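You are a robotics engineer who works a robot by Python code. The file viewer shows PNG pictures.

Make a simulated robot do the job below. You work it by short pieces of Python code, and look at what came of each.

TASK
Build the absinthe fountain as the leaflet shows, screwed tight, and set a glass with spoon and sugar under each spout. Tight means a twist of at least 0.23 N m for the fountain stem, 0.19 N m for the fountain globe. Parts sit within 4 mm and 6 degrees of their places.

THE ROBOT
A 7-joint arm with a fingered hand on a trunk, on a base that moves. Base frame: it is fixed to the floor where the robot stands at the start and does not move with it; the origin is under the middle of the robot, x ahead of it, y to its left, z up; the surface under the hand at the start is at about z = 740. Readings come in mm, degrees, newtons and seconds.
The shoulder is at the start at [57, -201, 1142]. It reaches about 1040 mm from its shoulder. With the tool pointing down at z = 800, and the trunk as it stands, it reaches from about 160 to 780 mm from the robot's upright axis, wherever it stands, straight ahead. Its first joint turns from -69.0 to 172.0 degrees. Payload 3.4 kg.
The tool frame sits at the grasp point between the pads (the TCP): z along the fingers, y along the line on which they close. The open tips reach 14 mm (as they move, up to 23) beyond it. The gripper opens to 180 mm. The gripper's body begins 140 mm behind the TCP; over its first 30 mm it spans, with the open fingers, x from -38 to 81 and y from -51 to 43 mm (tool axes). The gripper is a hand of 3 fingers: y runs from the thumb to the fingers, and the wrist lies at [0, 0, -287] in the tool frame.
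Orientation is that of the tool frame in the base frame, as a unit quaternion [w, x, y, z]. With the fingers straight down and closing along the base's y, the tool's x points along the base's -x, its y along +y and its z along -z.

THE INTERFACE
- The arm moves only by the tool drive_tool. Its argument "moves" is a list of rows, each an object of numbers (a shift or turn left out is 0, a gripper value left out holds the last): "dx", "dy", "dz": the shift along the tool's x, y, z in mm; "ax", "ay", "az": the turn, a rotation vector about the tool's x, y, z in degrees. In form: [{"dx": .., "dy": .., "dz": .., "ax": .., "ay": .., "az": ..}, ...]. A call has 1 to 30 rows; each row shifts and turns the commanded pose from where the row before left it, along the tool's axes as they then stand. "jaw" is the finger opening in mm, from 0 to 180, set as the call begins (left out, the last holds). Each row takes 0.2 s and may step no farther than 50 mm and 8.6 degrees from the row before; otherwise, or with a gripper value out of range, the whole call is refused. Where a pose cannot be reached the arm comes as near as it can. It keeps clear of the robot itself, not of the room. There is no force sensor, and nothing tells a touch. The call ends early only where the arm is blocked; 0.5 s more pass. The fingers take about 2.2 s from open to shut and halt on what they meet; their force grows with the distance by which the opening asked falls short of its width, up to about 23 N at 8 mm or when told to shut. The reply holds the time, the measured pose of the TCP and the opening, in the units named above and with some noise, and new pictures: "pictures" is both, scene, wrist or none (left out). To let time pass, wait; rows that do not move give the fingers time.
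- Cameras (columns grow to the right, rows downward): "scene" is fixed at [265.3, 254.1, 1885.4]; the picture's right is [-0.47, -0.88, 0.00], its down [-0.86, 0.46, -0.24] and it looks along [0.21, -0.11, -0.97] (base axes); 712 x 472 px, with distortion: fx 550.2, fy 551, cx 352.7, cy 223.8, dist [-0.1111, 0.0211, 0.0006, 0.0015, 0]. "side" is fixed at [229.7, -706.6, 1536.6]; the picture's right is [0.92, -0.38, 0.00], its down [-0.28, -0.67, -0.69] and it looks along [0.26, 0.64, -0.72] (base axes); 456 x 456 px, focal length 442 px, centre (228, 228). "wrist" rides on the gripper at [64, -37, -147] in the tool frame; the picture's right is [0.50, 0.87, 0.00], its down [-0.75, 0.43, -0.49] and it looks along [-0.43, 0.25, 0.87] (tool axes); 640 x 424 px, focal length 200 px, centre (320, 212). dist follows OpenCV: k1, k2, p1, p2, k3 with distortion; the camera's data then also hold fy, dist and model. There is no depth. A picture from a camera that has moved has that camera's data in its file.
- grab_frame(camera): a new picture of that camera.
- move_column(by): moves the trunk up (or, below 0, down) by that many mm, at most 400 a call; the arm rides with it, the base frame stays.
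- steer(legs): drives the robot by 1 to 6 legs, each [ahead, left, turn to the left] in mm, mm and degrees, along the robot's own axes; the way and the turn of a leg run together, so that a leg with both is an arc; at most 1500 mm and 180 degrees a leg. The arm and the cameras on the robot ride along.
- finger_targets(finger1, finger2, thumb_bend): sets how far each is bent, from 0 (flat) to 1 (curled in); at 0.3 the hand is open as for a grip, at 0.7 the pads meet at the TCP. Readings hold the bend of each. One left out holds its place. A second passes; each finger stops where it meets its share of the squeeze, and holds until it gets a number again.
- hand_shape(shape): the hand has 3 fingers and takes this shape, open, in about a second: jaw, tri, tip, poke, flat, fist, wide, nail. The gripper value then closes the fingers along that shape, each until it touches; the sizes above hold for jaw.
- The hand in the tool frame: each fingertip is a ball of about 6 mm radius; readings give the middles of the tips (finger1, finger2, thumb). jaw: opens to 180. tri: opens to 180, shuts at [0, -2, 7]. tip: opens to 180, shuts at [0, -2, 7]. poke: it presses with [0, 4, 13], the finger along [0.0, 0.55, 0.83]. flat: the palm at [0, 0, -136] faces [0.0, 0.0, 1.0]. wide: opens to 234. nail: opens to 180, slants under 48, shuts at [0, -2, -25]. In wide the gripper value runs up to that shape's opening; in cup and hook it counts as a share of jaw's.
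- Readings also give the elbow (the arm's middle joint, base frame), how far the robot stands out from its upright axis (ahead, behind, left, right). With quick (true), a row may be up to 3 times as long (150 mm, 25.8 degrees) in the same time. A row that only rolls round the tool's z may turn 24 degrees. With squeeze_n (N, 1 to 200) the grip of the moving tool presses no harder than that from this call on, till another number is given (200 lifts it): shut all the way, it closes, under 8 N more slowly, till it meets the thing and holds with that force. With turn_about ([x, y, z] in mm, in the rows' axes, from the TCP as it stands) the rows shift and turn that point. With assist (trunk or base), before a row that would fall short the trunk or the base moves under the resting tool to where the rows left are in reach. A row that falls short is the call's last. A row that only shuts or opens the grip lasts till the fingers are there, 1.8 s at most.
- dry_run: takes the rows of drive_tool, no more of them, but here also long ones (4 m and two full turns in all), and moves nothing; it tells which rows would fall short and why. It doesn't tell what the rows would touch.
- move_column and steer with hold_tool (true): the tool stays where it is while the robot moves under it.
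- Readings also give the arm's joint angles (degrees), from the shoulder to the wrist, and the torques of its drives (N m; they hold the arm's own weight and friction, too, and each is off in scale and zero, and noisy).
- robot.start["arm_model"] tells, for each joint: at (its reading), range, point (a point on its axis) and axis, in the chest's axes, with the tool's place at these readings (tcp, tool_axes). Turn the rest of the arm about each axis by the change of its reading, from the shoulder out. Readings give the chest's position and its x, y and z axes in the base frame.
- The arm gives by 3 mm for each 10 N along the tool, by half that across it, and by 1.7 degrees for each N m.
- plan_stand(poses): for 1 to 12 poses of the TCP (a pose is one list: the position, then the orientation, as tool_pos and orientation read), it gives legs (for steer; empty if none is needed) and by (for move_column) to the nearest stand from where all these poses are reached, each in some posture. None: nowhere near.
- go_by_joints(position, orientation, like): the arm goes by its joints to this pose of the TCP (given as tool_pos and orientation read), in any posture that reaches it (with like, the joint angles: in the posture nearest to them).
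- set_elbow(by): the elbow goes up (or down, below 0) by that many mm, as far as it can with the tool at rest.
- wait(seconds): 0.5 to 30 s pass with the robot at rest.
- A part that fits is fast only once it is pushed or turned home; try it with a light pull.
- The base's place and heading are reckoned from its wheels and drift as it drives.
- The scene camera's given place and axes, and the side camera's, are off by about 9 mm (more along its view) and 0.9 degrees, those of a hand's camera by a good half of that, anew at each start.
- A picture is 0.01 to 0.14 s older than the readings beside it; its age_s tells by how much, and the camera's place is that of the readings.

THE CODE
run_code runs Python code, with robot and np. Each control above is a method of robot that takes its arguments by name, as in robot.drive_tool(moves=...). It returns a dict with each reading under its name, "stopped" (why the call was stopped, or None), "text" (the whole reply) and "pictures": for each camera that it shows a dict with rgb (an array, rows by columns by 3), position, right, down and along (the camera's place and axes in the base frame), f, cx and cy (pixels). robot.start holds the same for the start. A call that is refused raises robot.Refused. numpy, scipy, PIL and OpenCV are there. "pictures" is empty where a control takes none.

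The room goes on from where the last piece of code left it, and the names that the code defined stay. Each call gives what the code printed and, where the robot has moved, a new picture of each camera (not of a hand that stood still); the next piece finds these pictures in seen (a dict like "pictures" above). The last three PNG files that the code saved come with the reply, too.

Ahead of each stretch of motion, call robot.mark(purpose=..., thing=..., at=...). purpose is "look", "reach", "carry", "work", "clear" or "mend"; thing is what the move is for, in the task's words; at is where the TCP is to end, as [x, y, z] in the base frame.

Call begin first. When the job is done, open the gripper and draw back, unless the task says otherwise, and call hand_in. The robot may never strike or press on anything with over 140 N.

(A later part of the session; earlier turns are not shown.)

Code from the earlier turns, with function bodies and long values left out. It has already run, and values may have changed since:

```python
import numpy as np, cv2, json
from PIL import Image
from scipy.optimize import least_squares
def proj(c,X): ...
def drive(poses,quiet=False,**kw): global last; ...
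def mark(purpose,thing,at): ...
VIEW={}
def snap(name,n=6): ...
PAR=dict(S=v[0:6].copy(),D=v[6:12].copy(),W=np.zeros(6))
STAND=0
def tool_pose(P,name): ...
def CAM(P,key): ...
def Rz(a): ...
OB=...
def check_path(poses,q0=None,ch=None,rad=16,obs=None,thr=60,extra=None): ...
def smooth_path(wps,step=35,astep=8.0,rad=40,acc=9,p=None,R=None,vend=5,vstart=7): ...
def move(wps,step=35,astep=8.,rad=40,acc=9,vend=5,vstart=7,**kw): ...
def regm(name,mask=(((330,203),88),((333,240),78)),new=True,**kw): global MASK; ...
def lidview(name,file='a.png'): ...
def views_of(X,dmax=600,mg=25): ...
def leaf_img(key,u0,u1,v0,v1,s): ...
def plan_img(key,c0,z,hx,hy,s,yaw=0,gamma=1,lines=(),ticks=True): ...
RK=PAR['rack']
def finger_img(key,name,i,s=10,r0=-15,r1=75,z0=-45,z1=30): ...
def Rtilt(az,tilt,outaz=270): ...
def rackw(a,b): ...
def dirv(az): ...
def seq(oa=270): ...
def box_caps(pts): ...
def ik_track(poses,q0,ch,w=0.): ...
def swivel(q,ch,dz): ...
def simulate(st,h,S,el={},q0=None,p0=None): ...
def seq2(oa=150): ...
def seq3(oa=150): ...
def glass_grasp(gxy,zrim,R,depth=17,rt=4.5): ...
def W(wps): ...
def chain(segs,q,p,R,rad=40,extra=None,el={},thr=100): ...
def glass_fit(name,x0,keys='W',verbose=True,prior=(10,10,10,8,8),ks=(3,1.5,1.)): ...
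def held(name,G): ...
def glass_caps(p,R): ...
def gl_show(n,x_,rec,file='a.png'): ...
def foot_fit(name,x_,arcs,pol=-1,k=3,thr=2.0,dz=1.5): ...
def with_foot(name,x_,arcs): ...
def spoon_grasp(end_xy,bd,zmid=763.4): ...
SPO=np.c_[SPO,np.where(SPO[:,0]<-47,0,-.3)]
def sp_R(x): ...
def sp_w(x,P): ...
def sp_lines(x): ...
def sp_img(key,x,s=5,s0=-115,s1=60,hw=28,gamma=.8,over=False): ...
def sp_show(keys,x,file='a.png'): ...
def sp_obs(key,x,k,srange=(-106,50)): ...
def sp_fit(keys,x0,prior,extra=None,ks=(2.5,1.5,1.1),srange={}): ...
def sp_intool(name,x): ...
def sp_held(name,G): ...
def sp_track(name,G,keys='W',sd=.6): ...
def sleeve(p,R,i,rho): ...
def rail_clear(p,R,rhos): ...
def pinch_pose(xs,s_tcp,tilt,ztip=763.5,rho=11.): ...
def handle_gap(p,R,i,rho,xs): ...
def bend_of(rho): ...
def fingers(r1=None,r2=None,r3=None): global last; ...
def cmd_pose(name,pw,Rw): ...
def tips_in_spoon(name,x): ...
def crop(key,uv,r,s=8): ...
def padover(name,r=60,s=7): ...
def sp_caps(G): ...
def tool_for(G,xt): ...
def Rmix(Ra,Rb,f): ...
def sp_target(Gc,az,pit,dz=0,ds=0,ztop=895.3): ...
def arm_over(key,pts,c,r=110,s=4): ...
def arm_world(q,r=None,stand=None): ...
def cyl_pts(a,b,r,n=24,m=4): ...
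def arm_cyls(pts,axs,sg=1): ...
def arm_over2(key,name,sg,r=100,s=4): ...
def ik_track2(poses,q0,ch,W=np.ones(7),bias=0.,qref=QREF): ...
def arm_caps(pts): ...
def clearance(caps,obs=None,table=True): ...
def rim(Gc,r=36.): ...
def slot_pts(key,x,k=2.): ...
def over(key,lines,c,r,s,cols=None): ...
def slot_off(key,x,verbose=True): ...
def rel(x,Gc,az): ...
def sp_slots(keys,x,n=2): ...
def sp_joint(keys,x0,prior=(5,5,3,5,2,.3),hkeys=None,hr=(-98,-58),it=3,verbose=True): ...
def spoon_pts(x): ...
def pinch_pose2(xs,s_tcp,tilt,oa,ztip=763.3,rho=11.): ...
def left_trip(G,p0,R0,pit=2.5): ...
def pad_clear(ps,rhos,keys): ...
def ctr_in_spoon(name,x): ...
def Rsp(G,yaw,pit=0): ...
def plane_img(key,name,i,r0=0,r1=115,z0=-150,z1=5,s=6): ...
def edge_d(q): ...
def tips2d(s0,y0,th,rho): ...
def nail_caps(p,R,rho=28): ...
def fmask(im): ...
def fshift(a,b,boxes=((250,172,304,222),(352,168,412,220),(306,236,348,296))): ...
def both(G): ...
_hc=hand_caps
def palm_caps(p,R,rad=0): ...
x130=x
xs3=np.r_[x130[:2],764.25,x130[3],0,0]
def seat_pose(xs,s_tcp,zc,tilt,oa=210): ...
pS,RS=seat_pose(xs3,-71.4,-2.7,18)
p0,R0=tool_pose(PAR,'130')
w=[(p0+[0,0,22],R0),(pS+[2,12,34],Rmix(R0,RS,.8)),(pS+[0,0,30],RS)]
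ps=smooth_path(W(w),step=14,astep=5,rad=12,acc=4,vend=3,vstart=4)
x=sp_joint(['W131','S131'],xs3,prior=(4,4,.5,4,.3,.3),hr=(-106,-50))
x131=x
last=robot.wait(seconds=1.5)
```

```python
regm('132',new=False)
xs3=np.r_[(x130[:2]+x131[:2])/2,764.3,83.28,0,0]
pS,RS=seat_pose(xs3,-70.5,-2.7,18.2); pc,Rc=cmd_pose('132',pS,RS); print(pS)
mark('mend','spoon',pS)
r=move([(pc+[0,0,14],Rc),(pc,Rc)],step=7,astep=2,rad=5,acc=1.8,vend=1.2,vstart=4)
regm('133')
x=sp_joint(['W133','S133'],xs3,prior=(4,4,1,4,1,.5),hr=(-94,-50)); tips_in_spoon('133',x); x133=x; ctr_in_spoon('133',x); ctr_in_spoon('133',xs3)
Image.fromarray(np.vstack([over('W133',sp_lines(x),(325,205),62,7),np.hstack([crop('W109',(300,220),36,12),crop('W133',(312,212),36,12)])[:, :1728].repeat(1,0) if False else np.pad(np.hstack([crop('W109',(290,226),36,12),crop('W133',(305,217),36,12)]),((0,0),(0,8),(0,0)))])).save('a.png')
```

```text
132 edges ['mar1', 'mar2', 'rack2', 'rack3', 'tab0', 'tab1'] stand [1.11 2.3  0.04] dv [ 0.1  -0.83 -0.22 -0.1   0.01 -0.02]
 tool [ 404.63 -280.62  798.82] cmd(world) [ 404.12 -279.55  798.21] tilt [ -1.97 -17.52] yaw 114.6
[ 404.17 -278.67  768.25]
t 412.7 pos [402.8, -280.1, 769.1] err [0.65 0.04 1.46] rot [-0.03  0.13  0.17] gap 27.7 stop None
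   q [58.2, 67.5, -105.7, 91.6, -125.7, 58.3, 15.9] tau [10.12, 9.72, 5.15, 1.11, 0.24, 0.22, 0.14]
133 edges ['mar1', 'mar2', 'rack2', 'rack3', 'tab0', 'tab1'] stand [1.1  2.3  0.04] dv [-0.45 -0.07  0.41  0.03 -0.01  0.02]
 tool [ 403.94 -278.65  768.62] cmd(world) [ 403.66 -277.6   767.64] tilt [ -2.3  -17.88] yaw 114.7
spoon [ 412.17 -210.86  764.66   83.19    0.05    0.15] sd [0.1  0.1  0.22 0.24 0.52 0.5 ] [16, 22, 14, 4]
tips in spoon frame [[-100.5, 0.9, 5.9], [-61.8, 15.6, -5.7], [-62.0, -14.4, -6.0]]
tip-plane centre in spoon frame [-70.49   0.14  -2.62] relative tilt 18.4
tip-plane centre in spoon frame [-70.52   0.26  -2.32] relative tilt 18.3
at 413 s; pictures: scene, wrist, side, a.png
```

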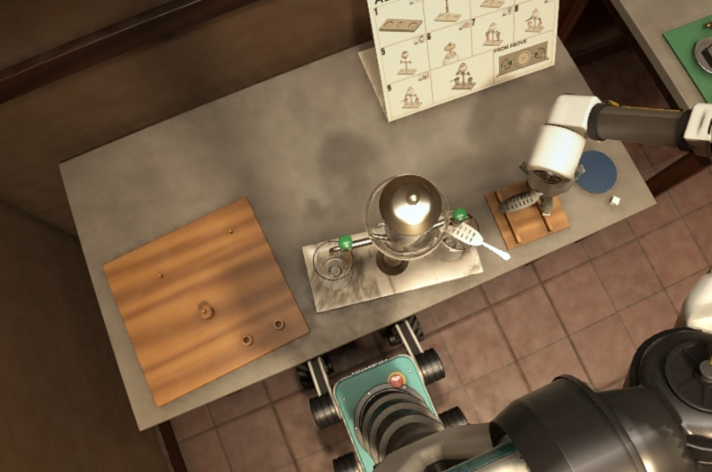

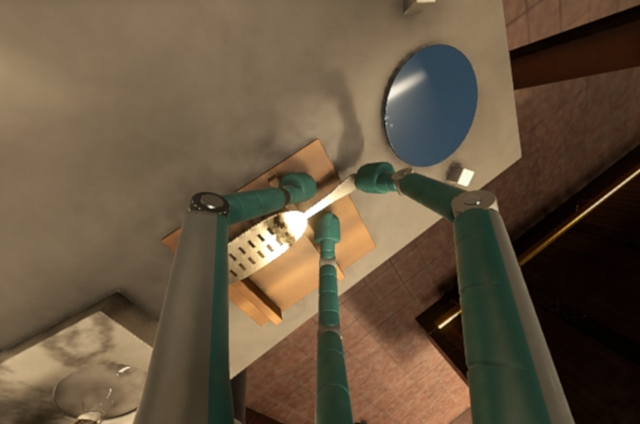

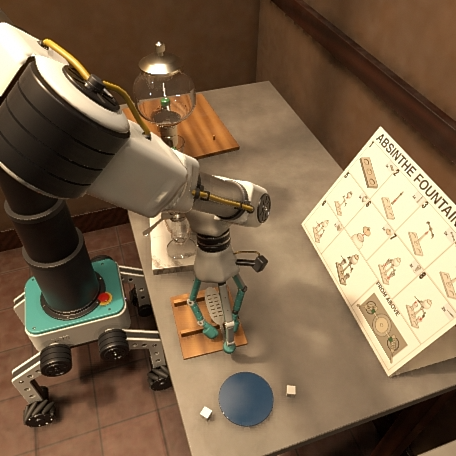

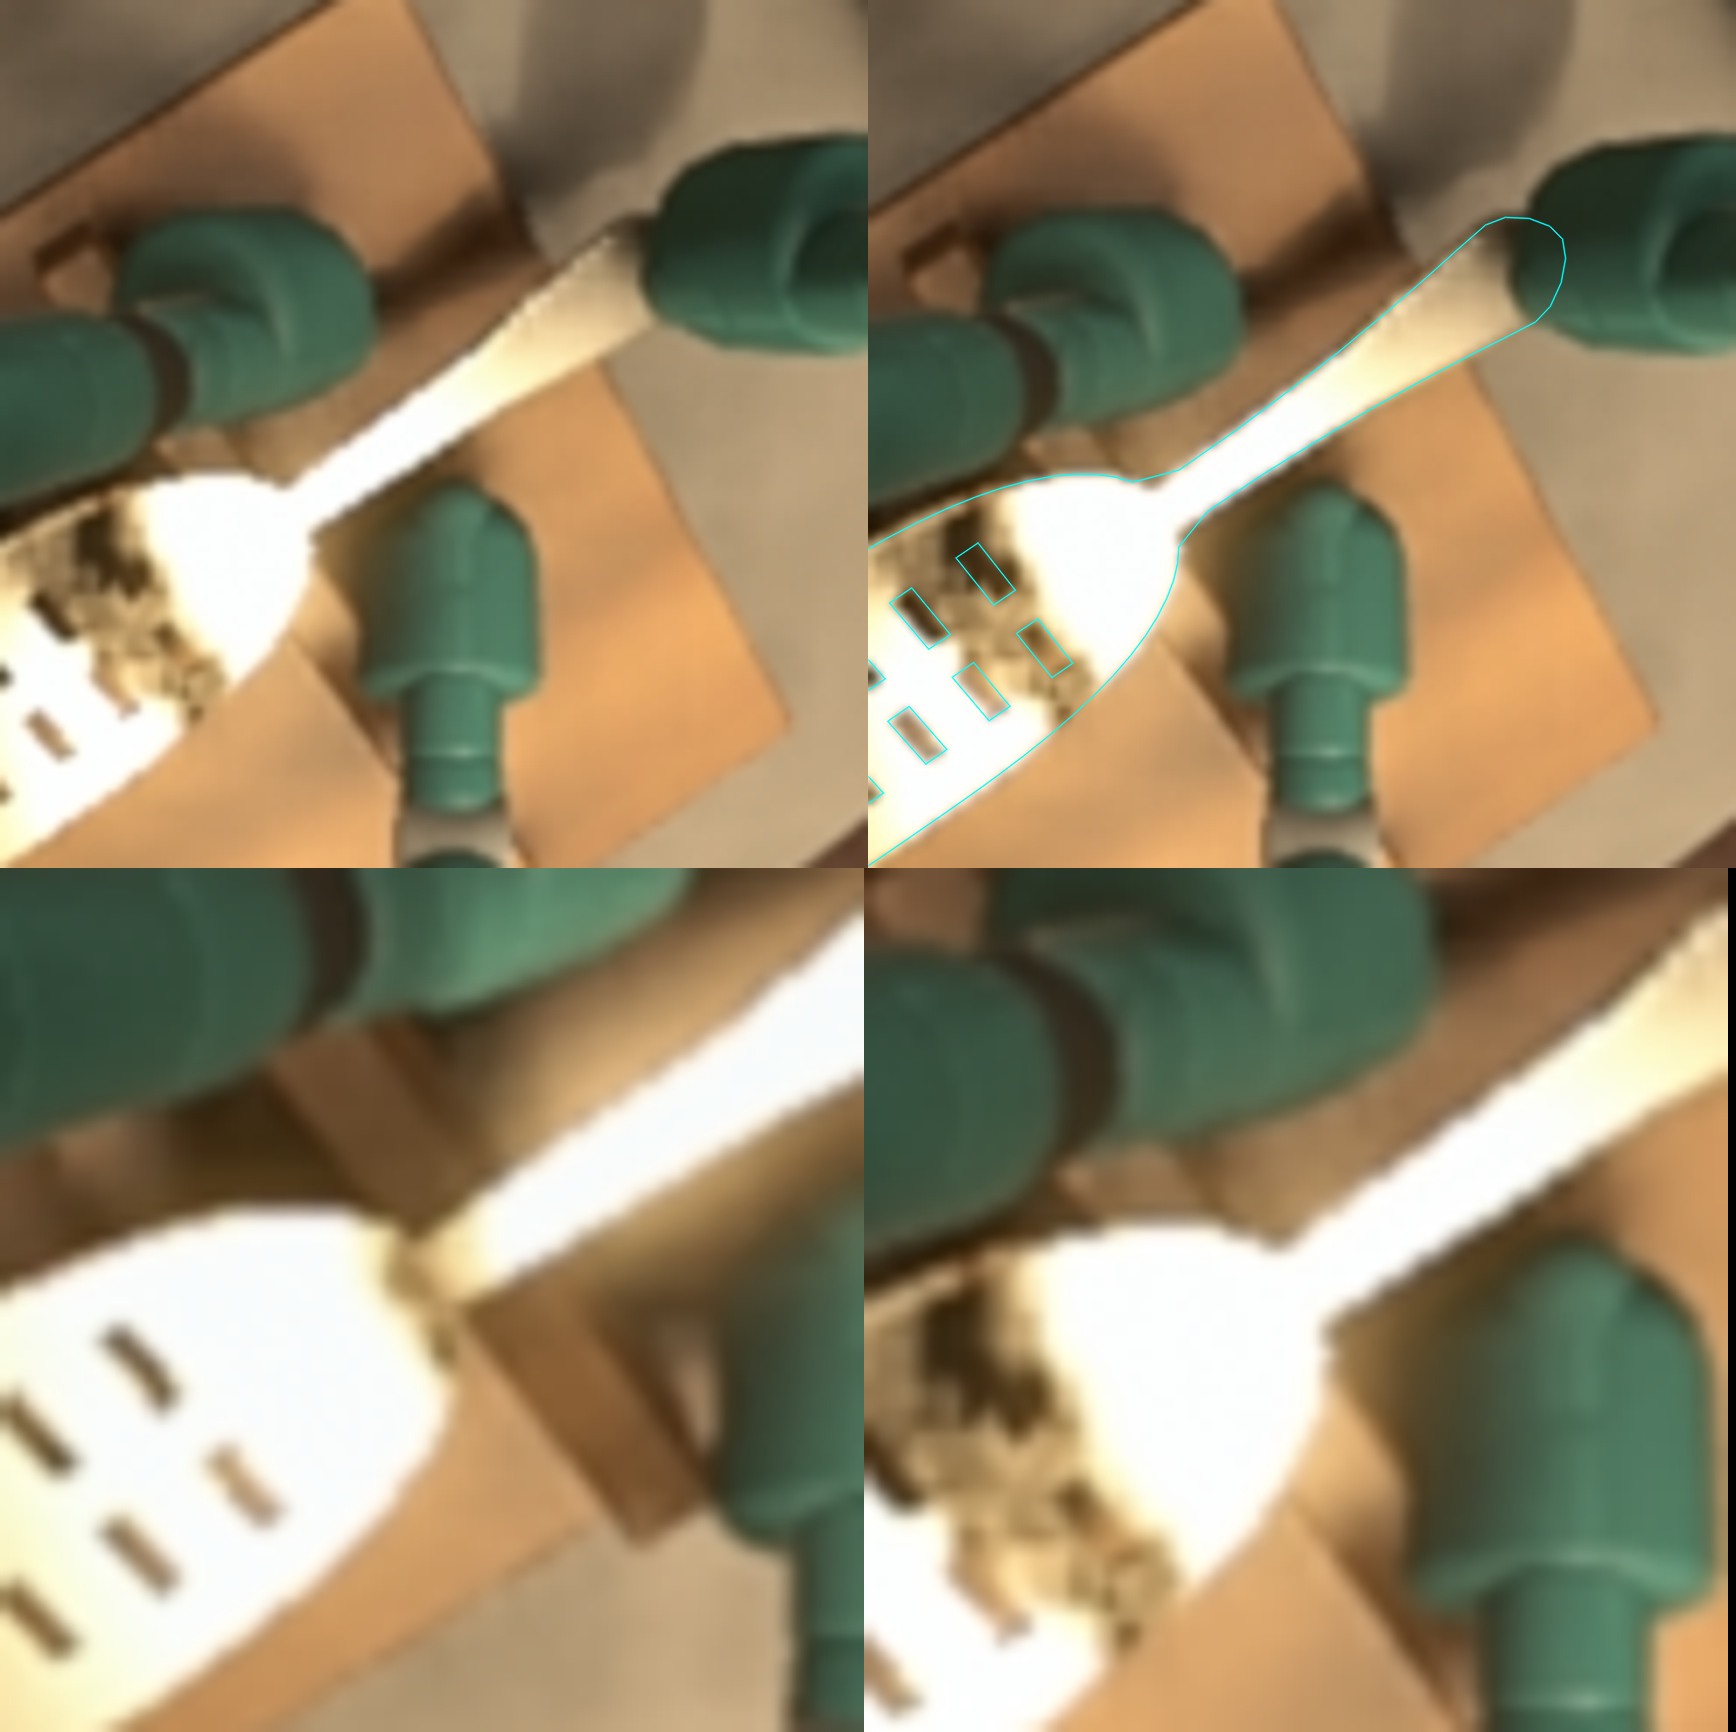

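```python
mark('mend','spoon',tool_pose(PAR,'133')[0])
r=fingers(None,8.0,8.0); last=robot.wait(seconds=1); print(last['fingertips'])
regm('134')
x=sp_joint(['W134','S134'],np.r_[x133[:2]-1*dirv(83.2)[:2],765.5,83.2,1,0],prior=(4,4,4,4,4,2),hr=(-94,-50),it=4); tips_in_spoon('134',x); x134=x; ctr_in_spoon('134',x)
Image.fromarray(np.vstack([over('W134',sp_lines(x),(315,210),62,7),over('S134',sp_lines(x),(530,200),62,7)])).save('a.png')
```

```text
tips [[25.8, 14.6, 7.1], [-6.5, 3.3, 7.5], [0.3, -7.5, 7.5]] rho [29.6  7.3  7.5] bend [0.59, 0.7, 0.69] None pos [403.0, -280.2, 767.8]
[[25.8, 14.6, 7.1], [-5.4, -0.2, 5.7], [-0.4, -9.0, 9.0]]
134 edges ['mar1', 'mar2', 'rack0', 'rack2', 'rack3', 'tab0', 'tab1'] stand [1.1  2.3  0.04] dv [-0.54 -0.11  0.36 -0.02  0.01 -0.01]
 tool [ 404.18 -278.25  768.  ] cmd(world) [ 403.64 -277.6   767.64] tilt [ -2.28 -17.85] yaw 114.7
spoon [ 412.52 -208.54  765.37   83.39   -4.05   -0.25] sd [0.97 1.23 3.58 1.   2.95 2.01] [0, 2, 4, 4]
tips in spoon frame [[-100.7, 0.0, -1.9], [-67.0, 2.8, -9.0], [-67.7, -7.2, -12.3]]
tip-plane centre in spoon frame [-71.94   0.32  -9.12] relative tilt 14.3
at 416 s; pictures: scene, wrist, side, a.png
```

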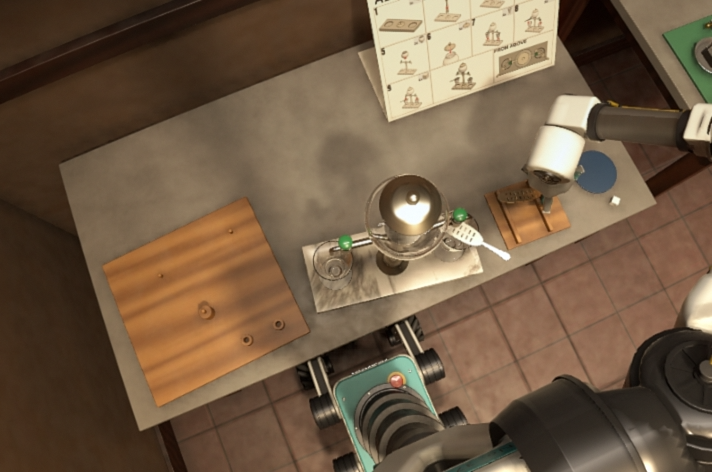

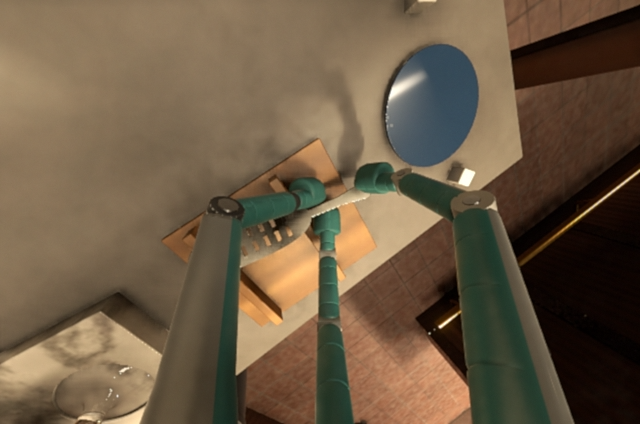

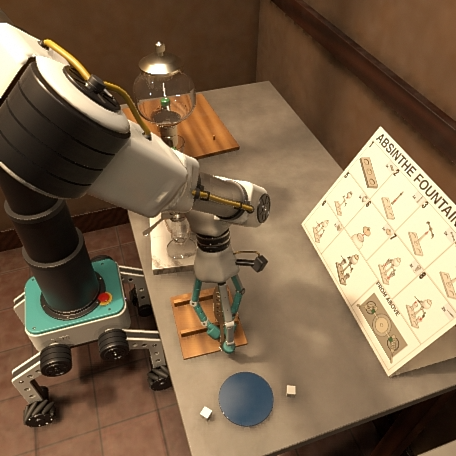

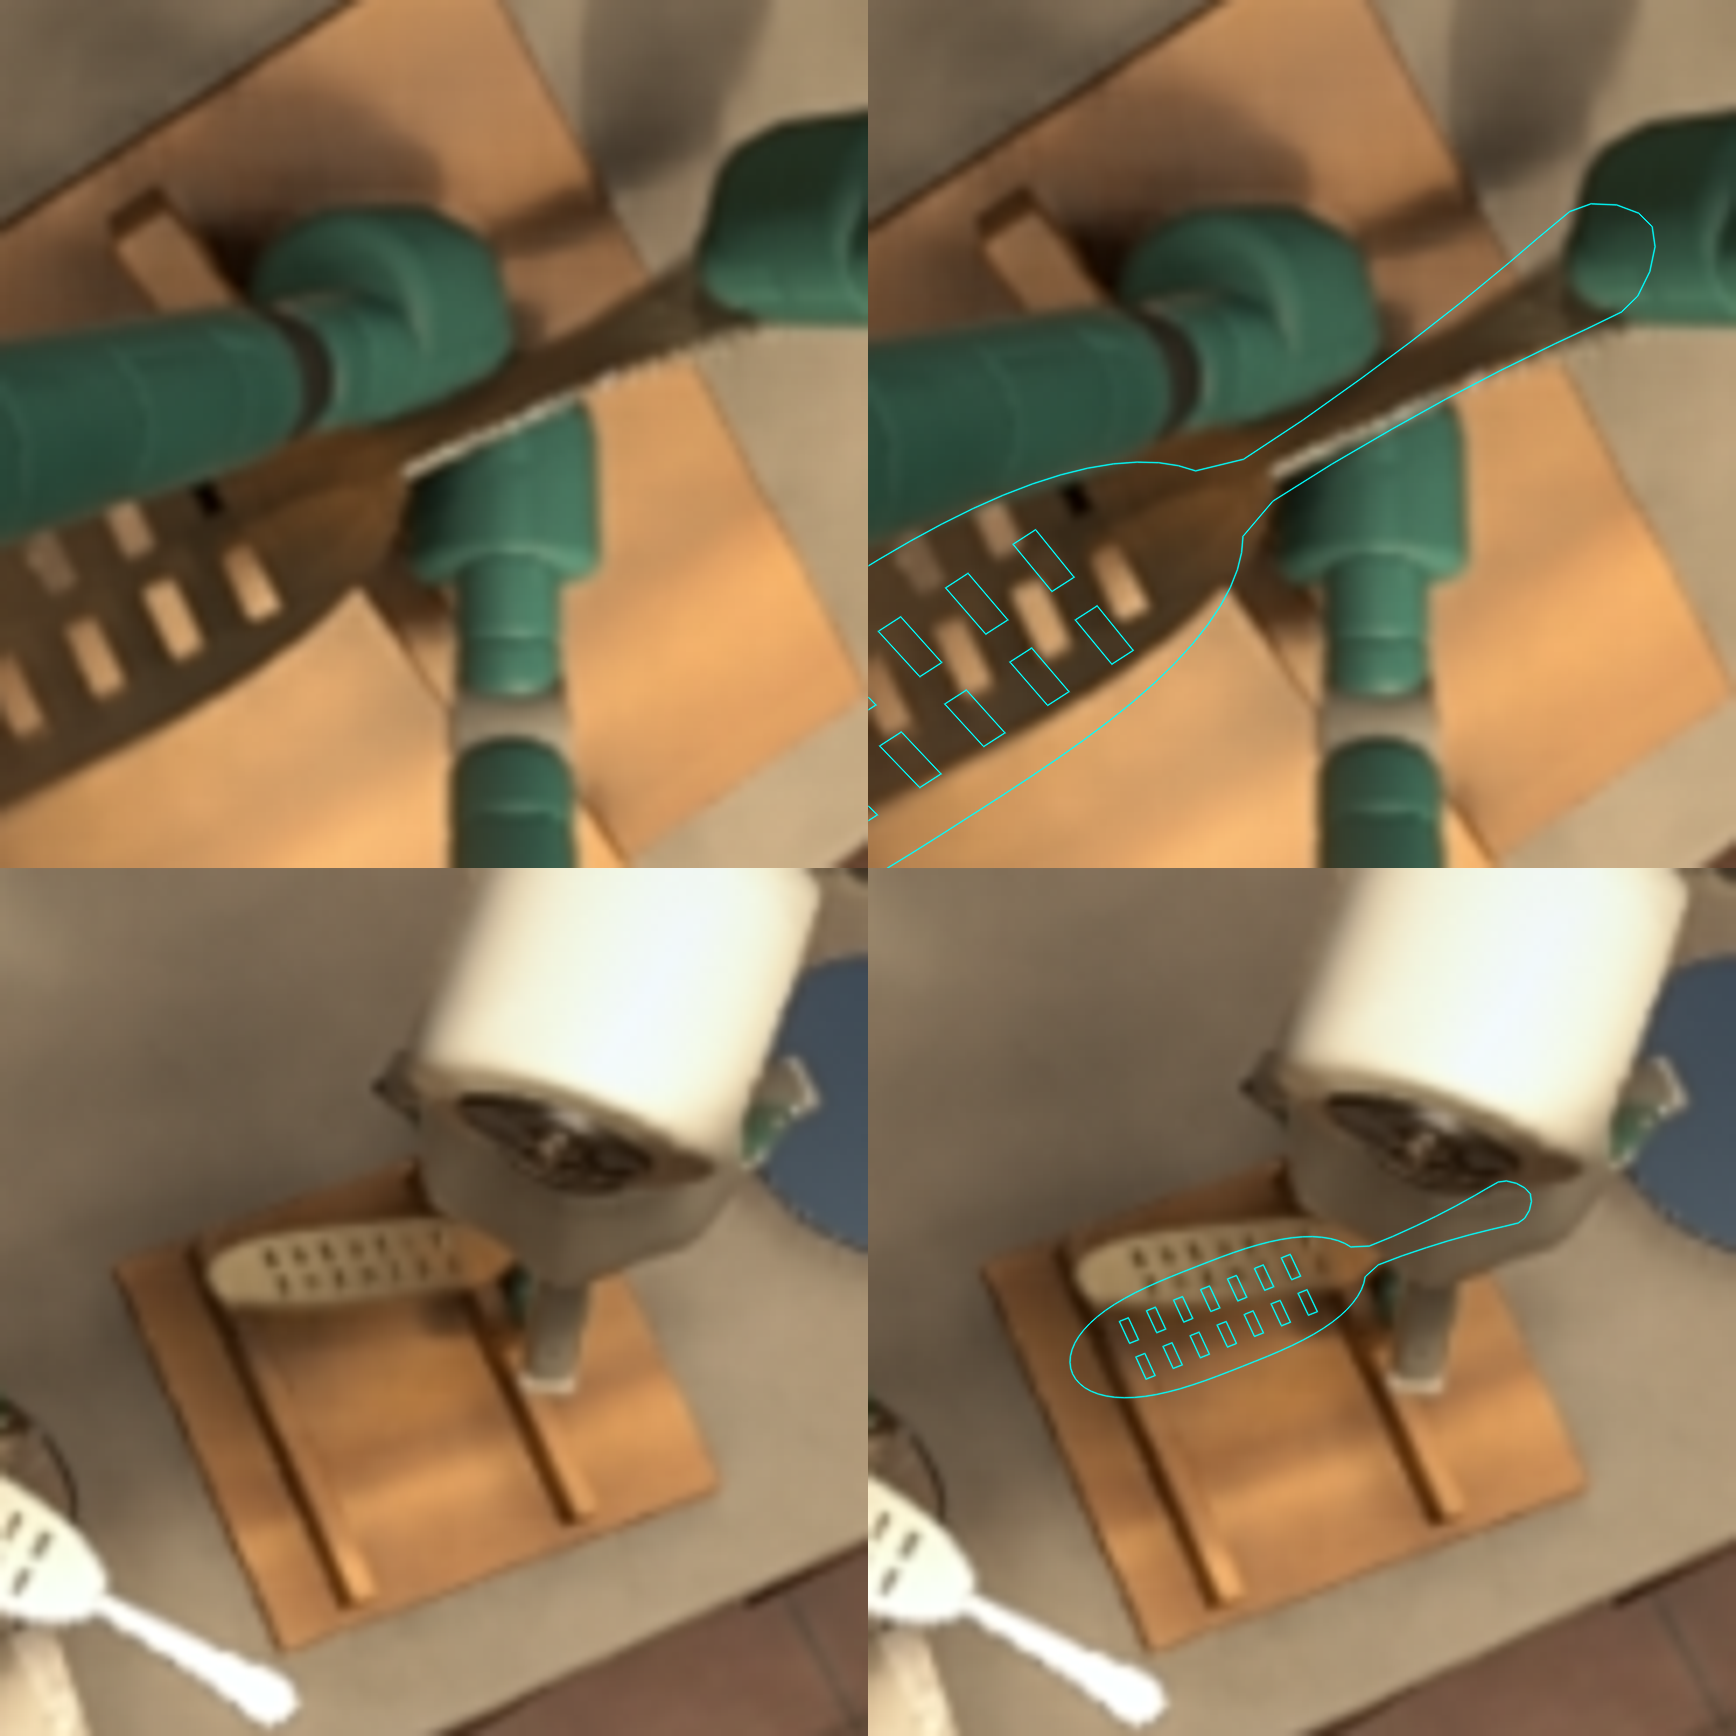

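```python
print(VIEW['119']['r']['fingertips'],VIEW['119']['r']['bend'],last['bend'])
CW,CS=CAM(PAR,'W134'),CAM(PAR,'S134')
obsW=[((-27,6),(315-62+252/7,210-62+583/7)),((-18,6),(315-62+173/7,210-62+620/7)),((-9,6),(315-62+96/7,210-62+660/7)),((-18,-6),(315-62+128/7,210-62+528/7)),((-9,-6),(315-62+50/7,210-62+563/7))]
obsS=[((27,-6),(530-62+270/7,200-62+(1258-868)/7)),((27,6),(530-62+283/7,200-62+(1286-868)/7)),((48.3,0),(530-62+208/7,200-62+(1277-868)/7)),((-27,6),(530-62+453/7,200-62+(1272-868)/7))]
def res(y): return np.concatenate([(proj(C,sp_w(y,[[a,b,0] for (a,b),_ in O]))-np.array([u for _,u in O])).ravel() for C,O in((CW,obsW),(CS,obsS))])
s=least_squares(res,[420,-210,780,75,8,25]); print(s.x,np.round(s.fun,1))
x=sp_joint(['W134','S134'],s.x,prior=(4,4,4,4,4,6),hr=(-94,50),it=3); tips_in_spoon('134',x); x134=x
print('lowest point',sp_w(x,SPO)[:,2].min(),'rack coords of blade centre',(x[:2]-RK[:2])@Rz(RK[2])[:2,:2], 'handle end',sp_w(x,[-105,0,0]),'neck',sp_w(x,[-66,0,0]))
Image.fromarray(np.vstack([over('W134',sp_lines(x),(315,210),62,7),over('S134',sp_lines(x),(530,200),62,7)])).save('a.png')
```

```text
[[16.0, 9.0, 7.0], [-10.3, 5.6, 7.1], [0.3, -11.0, 7.2]] [0.65, 0.68, 0.68] [0.6, 0.71, 0.69]
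[ 423.55 -216.98  772.4    69.45    7.1    36.76] [-0.4  0.5  0.   0.3 -0.1 -0.2  0.  -0.3  0.1 -0.4  0.1  0.5  0.4 -0.2  0.6  0.1 -0.2 -0.1]
spoon [ 424.35 -217.43  773.62   71.25    5.53   30.91] sd [0.11 0.13 0.25 0.23 0.47 1.07] [10, 26, 28, 67]
tips in spoon frame [[-93.6, -3.0, 8.8], [-62.8, -1.1, -6.9], [-62.0, -11.4, -4.6]]
lowest point 760.6482899124924 rack coords of blade centre [34.02 12.45] handle end [[ 390.75 -316.4   763.51]] neck [[ 403.23 -279.64  767.26]]
at 416 s; pictures: a.png
```

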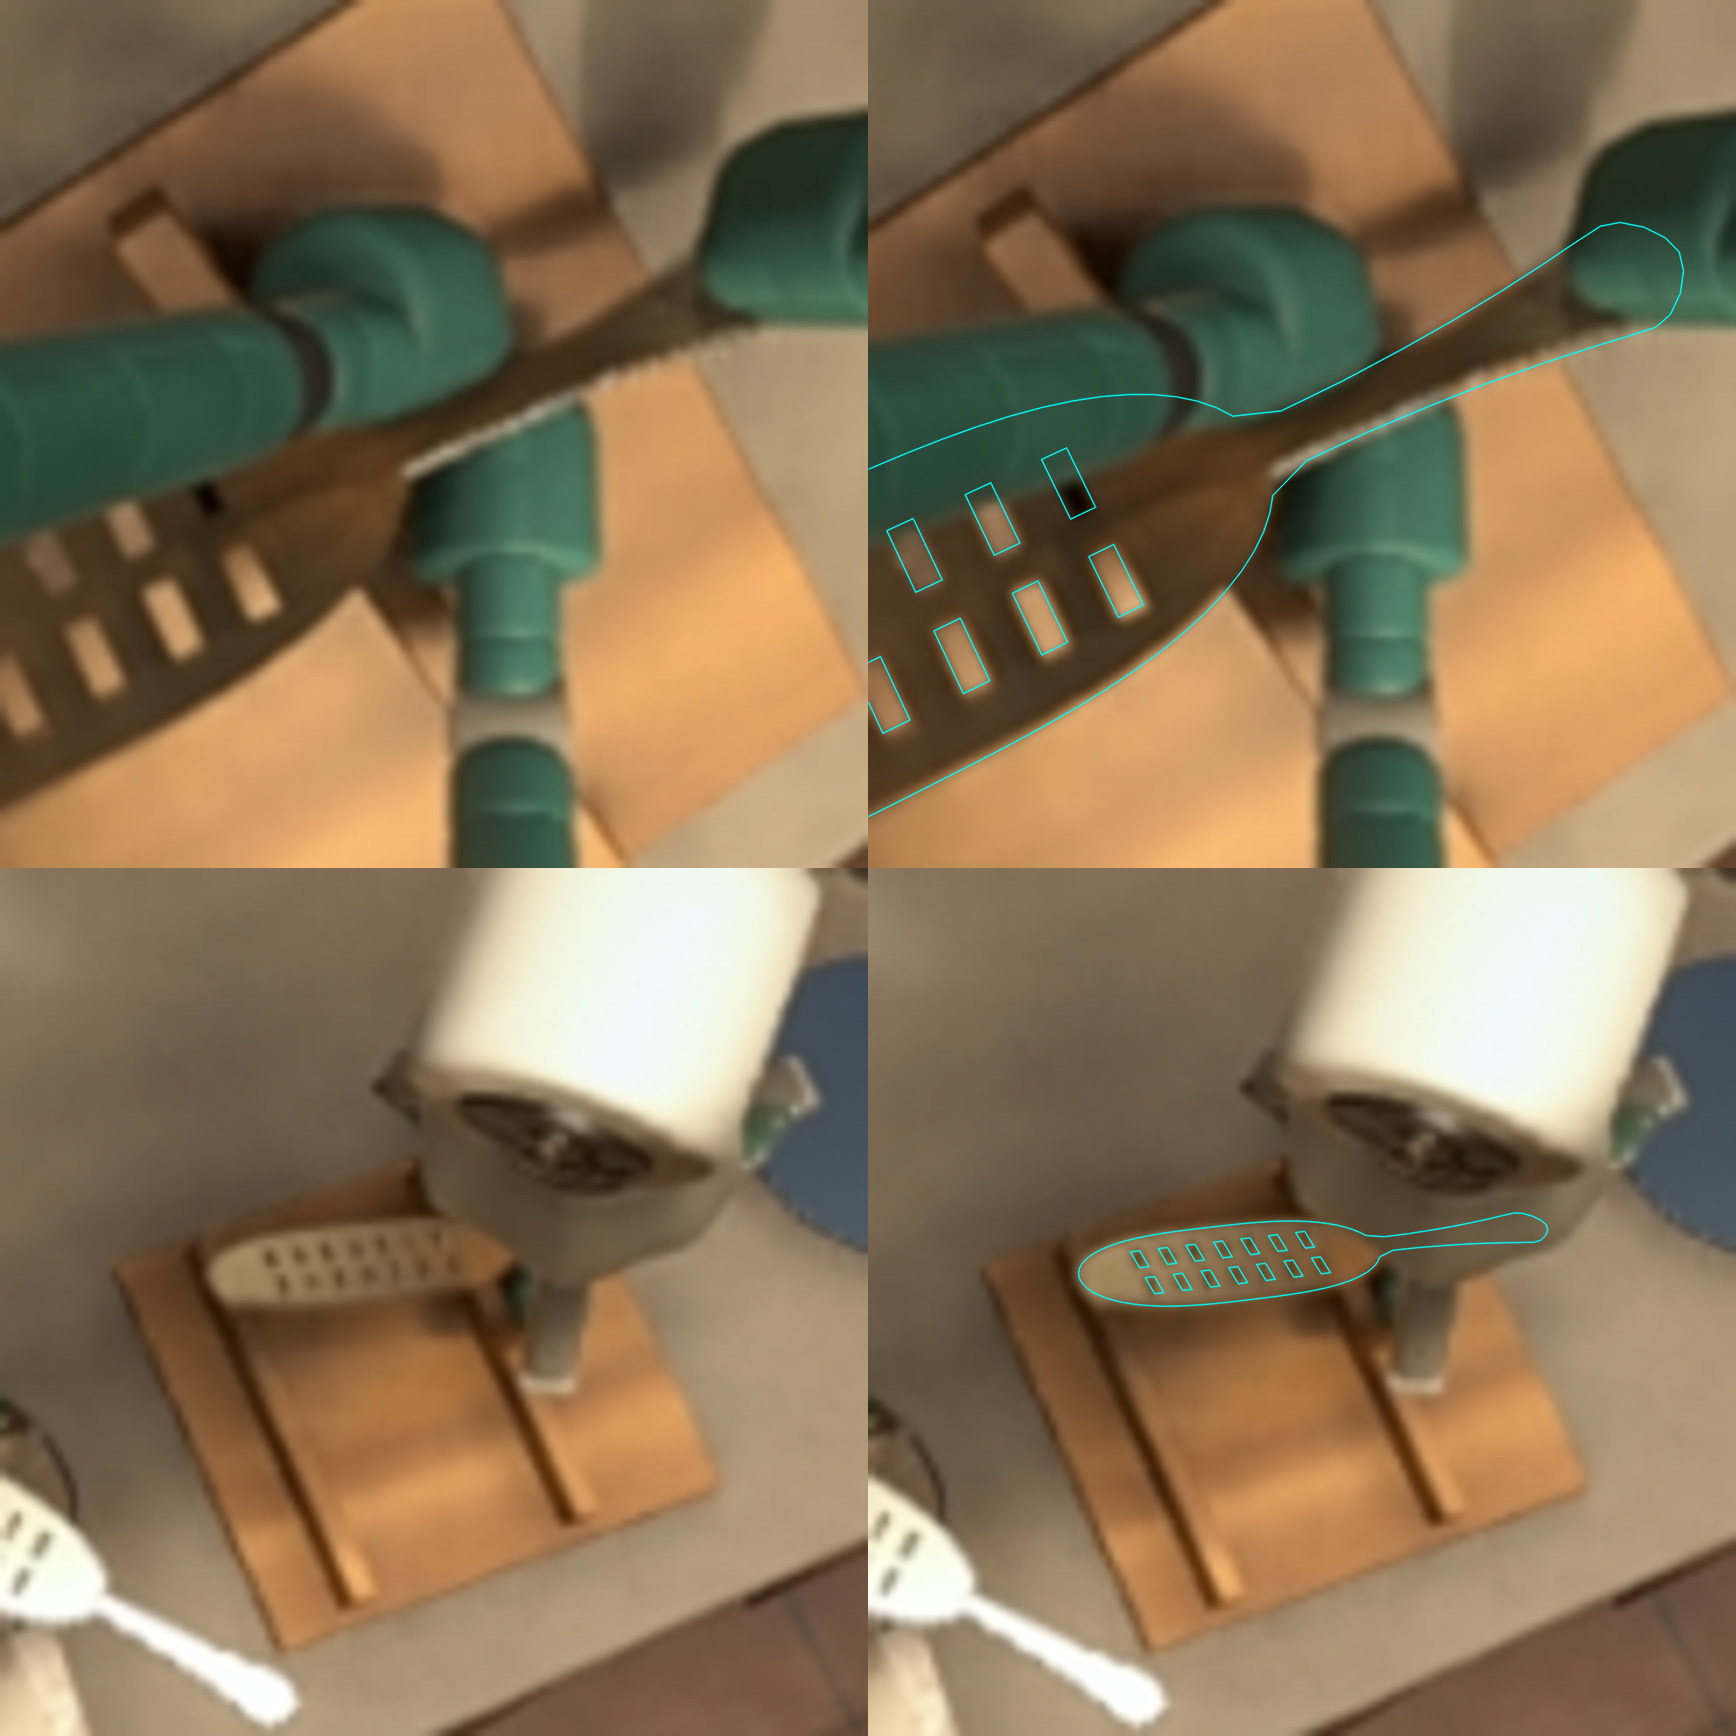

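```python
mark('mend','spoon',tool_pose(PAR,'134')[0])
r=fingers(None,20,20); last=robot.wait(seconds=.7); print(last['fingertips'])
regm('135')
Image.fromarray(np.hstack([crop('W135',(300,215),100,4),crop('S135',(530,200),50,8)])).save('a.png')
```

```text
tips [[26.9, 16.1, 8.5], [-18.6, 11.4, 6.4], [0.0, -22.1, 8.3]] rho [31.3 21.8 22.1] bend [0.59, 0.63, 0.63] None pos [403.0, -280.2, 767.9]
[[26.9, 16.1, 8.5], [-18.6, 11.4, 6.4], [0.0, -22.1, 8.3]]
135 edges ['mar1', 'mar2', 'rack0', 'rack3', 'tab0', 'tab1'] stand [1.09 2.3  0.04] dv [-0.44 -0.09  0.37 -0.03  0.01  0.01]
 tool [ 404.28 -278.32  768.1 ] cmd(world) [ 403.63 -277.61  767.64] tilt [ -2.28 -17.85] yaw 114.7
at 417 s; pictures: scene, wrist, side, a.png
```

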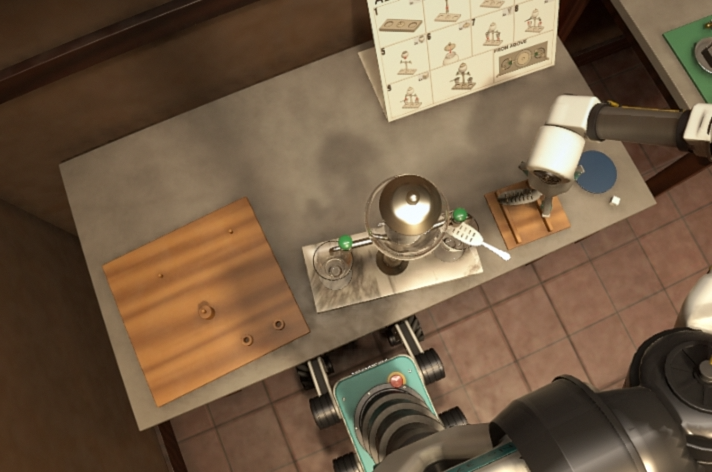

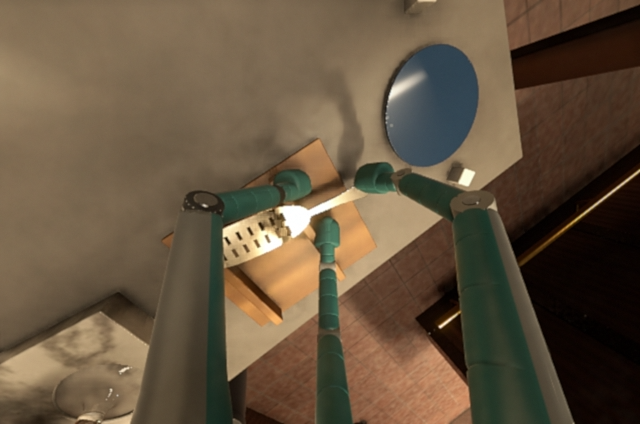

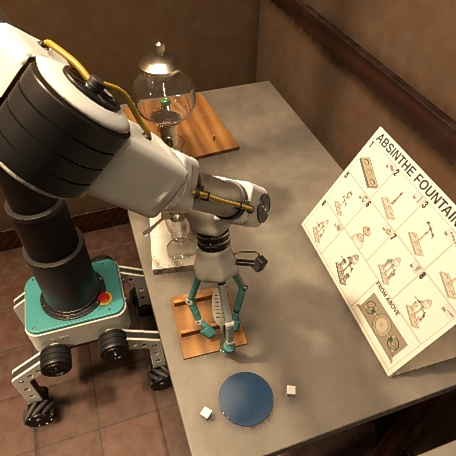

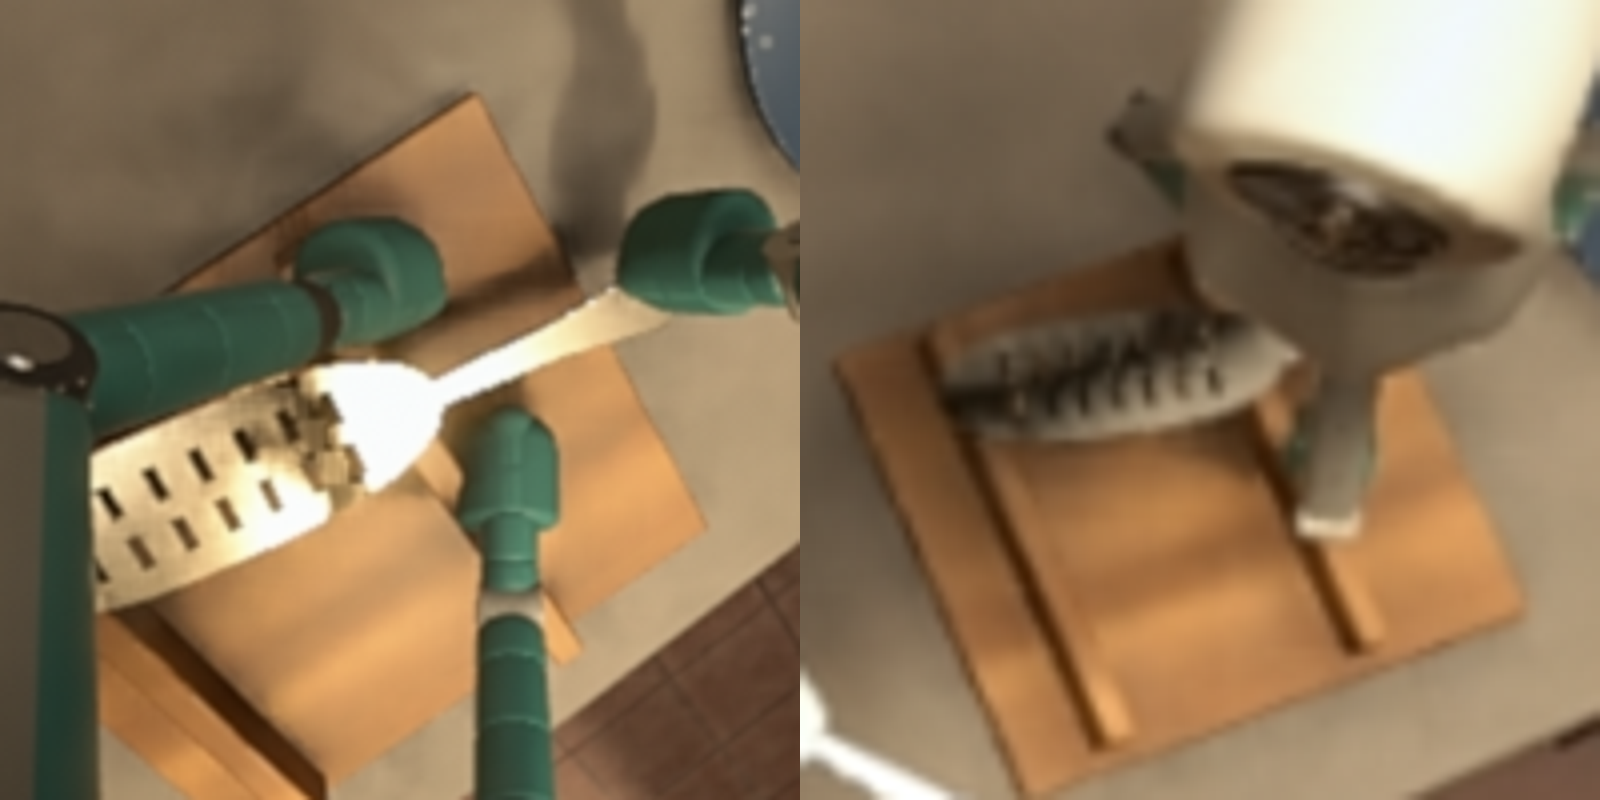

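```python
x=sp_fit(['W135','S135'],[423.5,-217,764.3,72,0,0],[8,8,.3,5,.3,.3],ks=(4,2.5,1.5,1.1),srange={'W135':(-94,20),'S135':(-45,50)})
x=sp_joint(['W135','S135'],x,prior=(3,3,.5,3,.5,.5),hr=(-94,50)); x135=x; tips_in_spoon('135',x); print('rack',(x[:2]-RK[:2])@Rz(RK[2])[:2,:2])
Image.fromarray(np.vstack([over('W135',sp_lines(x),(305,215),80,5),over('S135',sp_lines(x),(530,200),50,8)])).save('a.png')
print(np.round(OB['taps'].mean(0)),np.round(OB['arm'][OB['arm'][:,1]>170],0)[::6])
```

```text
spoon [ 421.74 -216.69  764.97   71.49    0.07    0.09] sd [0.14 0.17 0.28 0.18 0.29 0.32] [('W135', 43, 0.11), ('S135', 48, 0.13)]
spoon [ 421.58 -216.57  764.48   71.44    0.26    0.22] sd [0.09 0.1  0.22 0.2  0.39 0.46] [12, 14, 47, 55]
tips in spoon frame [[-95.9, -9.5, 5.9], [-60.3, 17.1, -5.4], [-52.4, -20.3, -7.5]]
rack [31.16 12.96]
[ 428.   86. 1009.] [[ 460.  179.  977.]
 [ 443.  186.  977.]
 [ 459.  175.  977.]
 [ 446.  188.  990.]
 [ 457.  172.  990.]
 [ 450.  189. 1002.]
 [ 443.  172. 1002.]
 [ 454.  188. 1002.]
 [ 441.  175. 1002.]
 [ 458.  186. 1008.]
 [ 439.  179. 1008.]
 [ 460.  183. 1008.]
 [ 440.  183. 1008.]
 [ 461.  179. 1026.]
 [ 442.  186. 1026.]
 [ 460.  174. 1026.]
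 [ 446.  189. 1026.]
 [ 458.  171. 1026.]
 [ 450.  179. 1026.]
 [ 450.  179. 1026.]
 [ 449.  175.  983.]
 [ 449.  175.  993.]
 [ 456.  203.  955.]]
at 417 s; pictures: a.png
```

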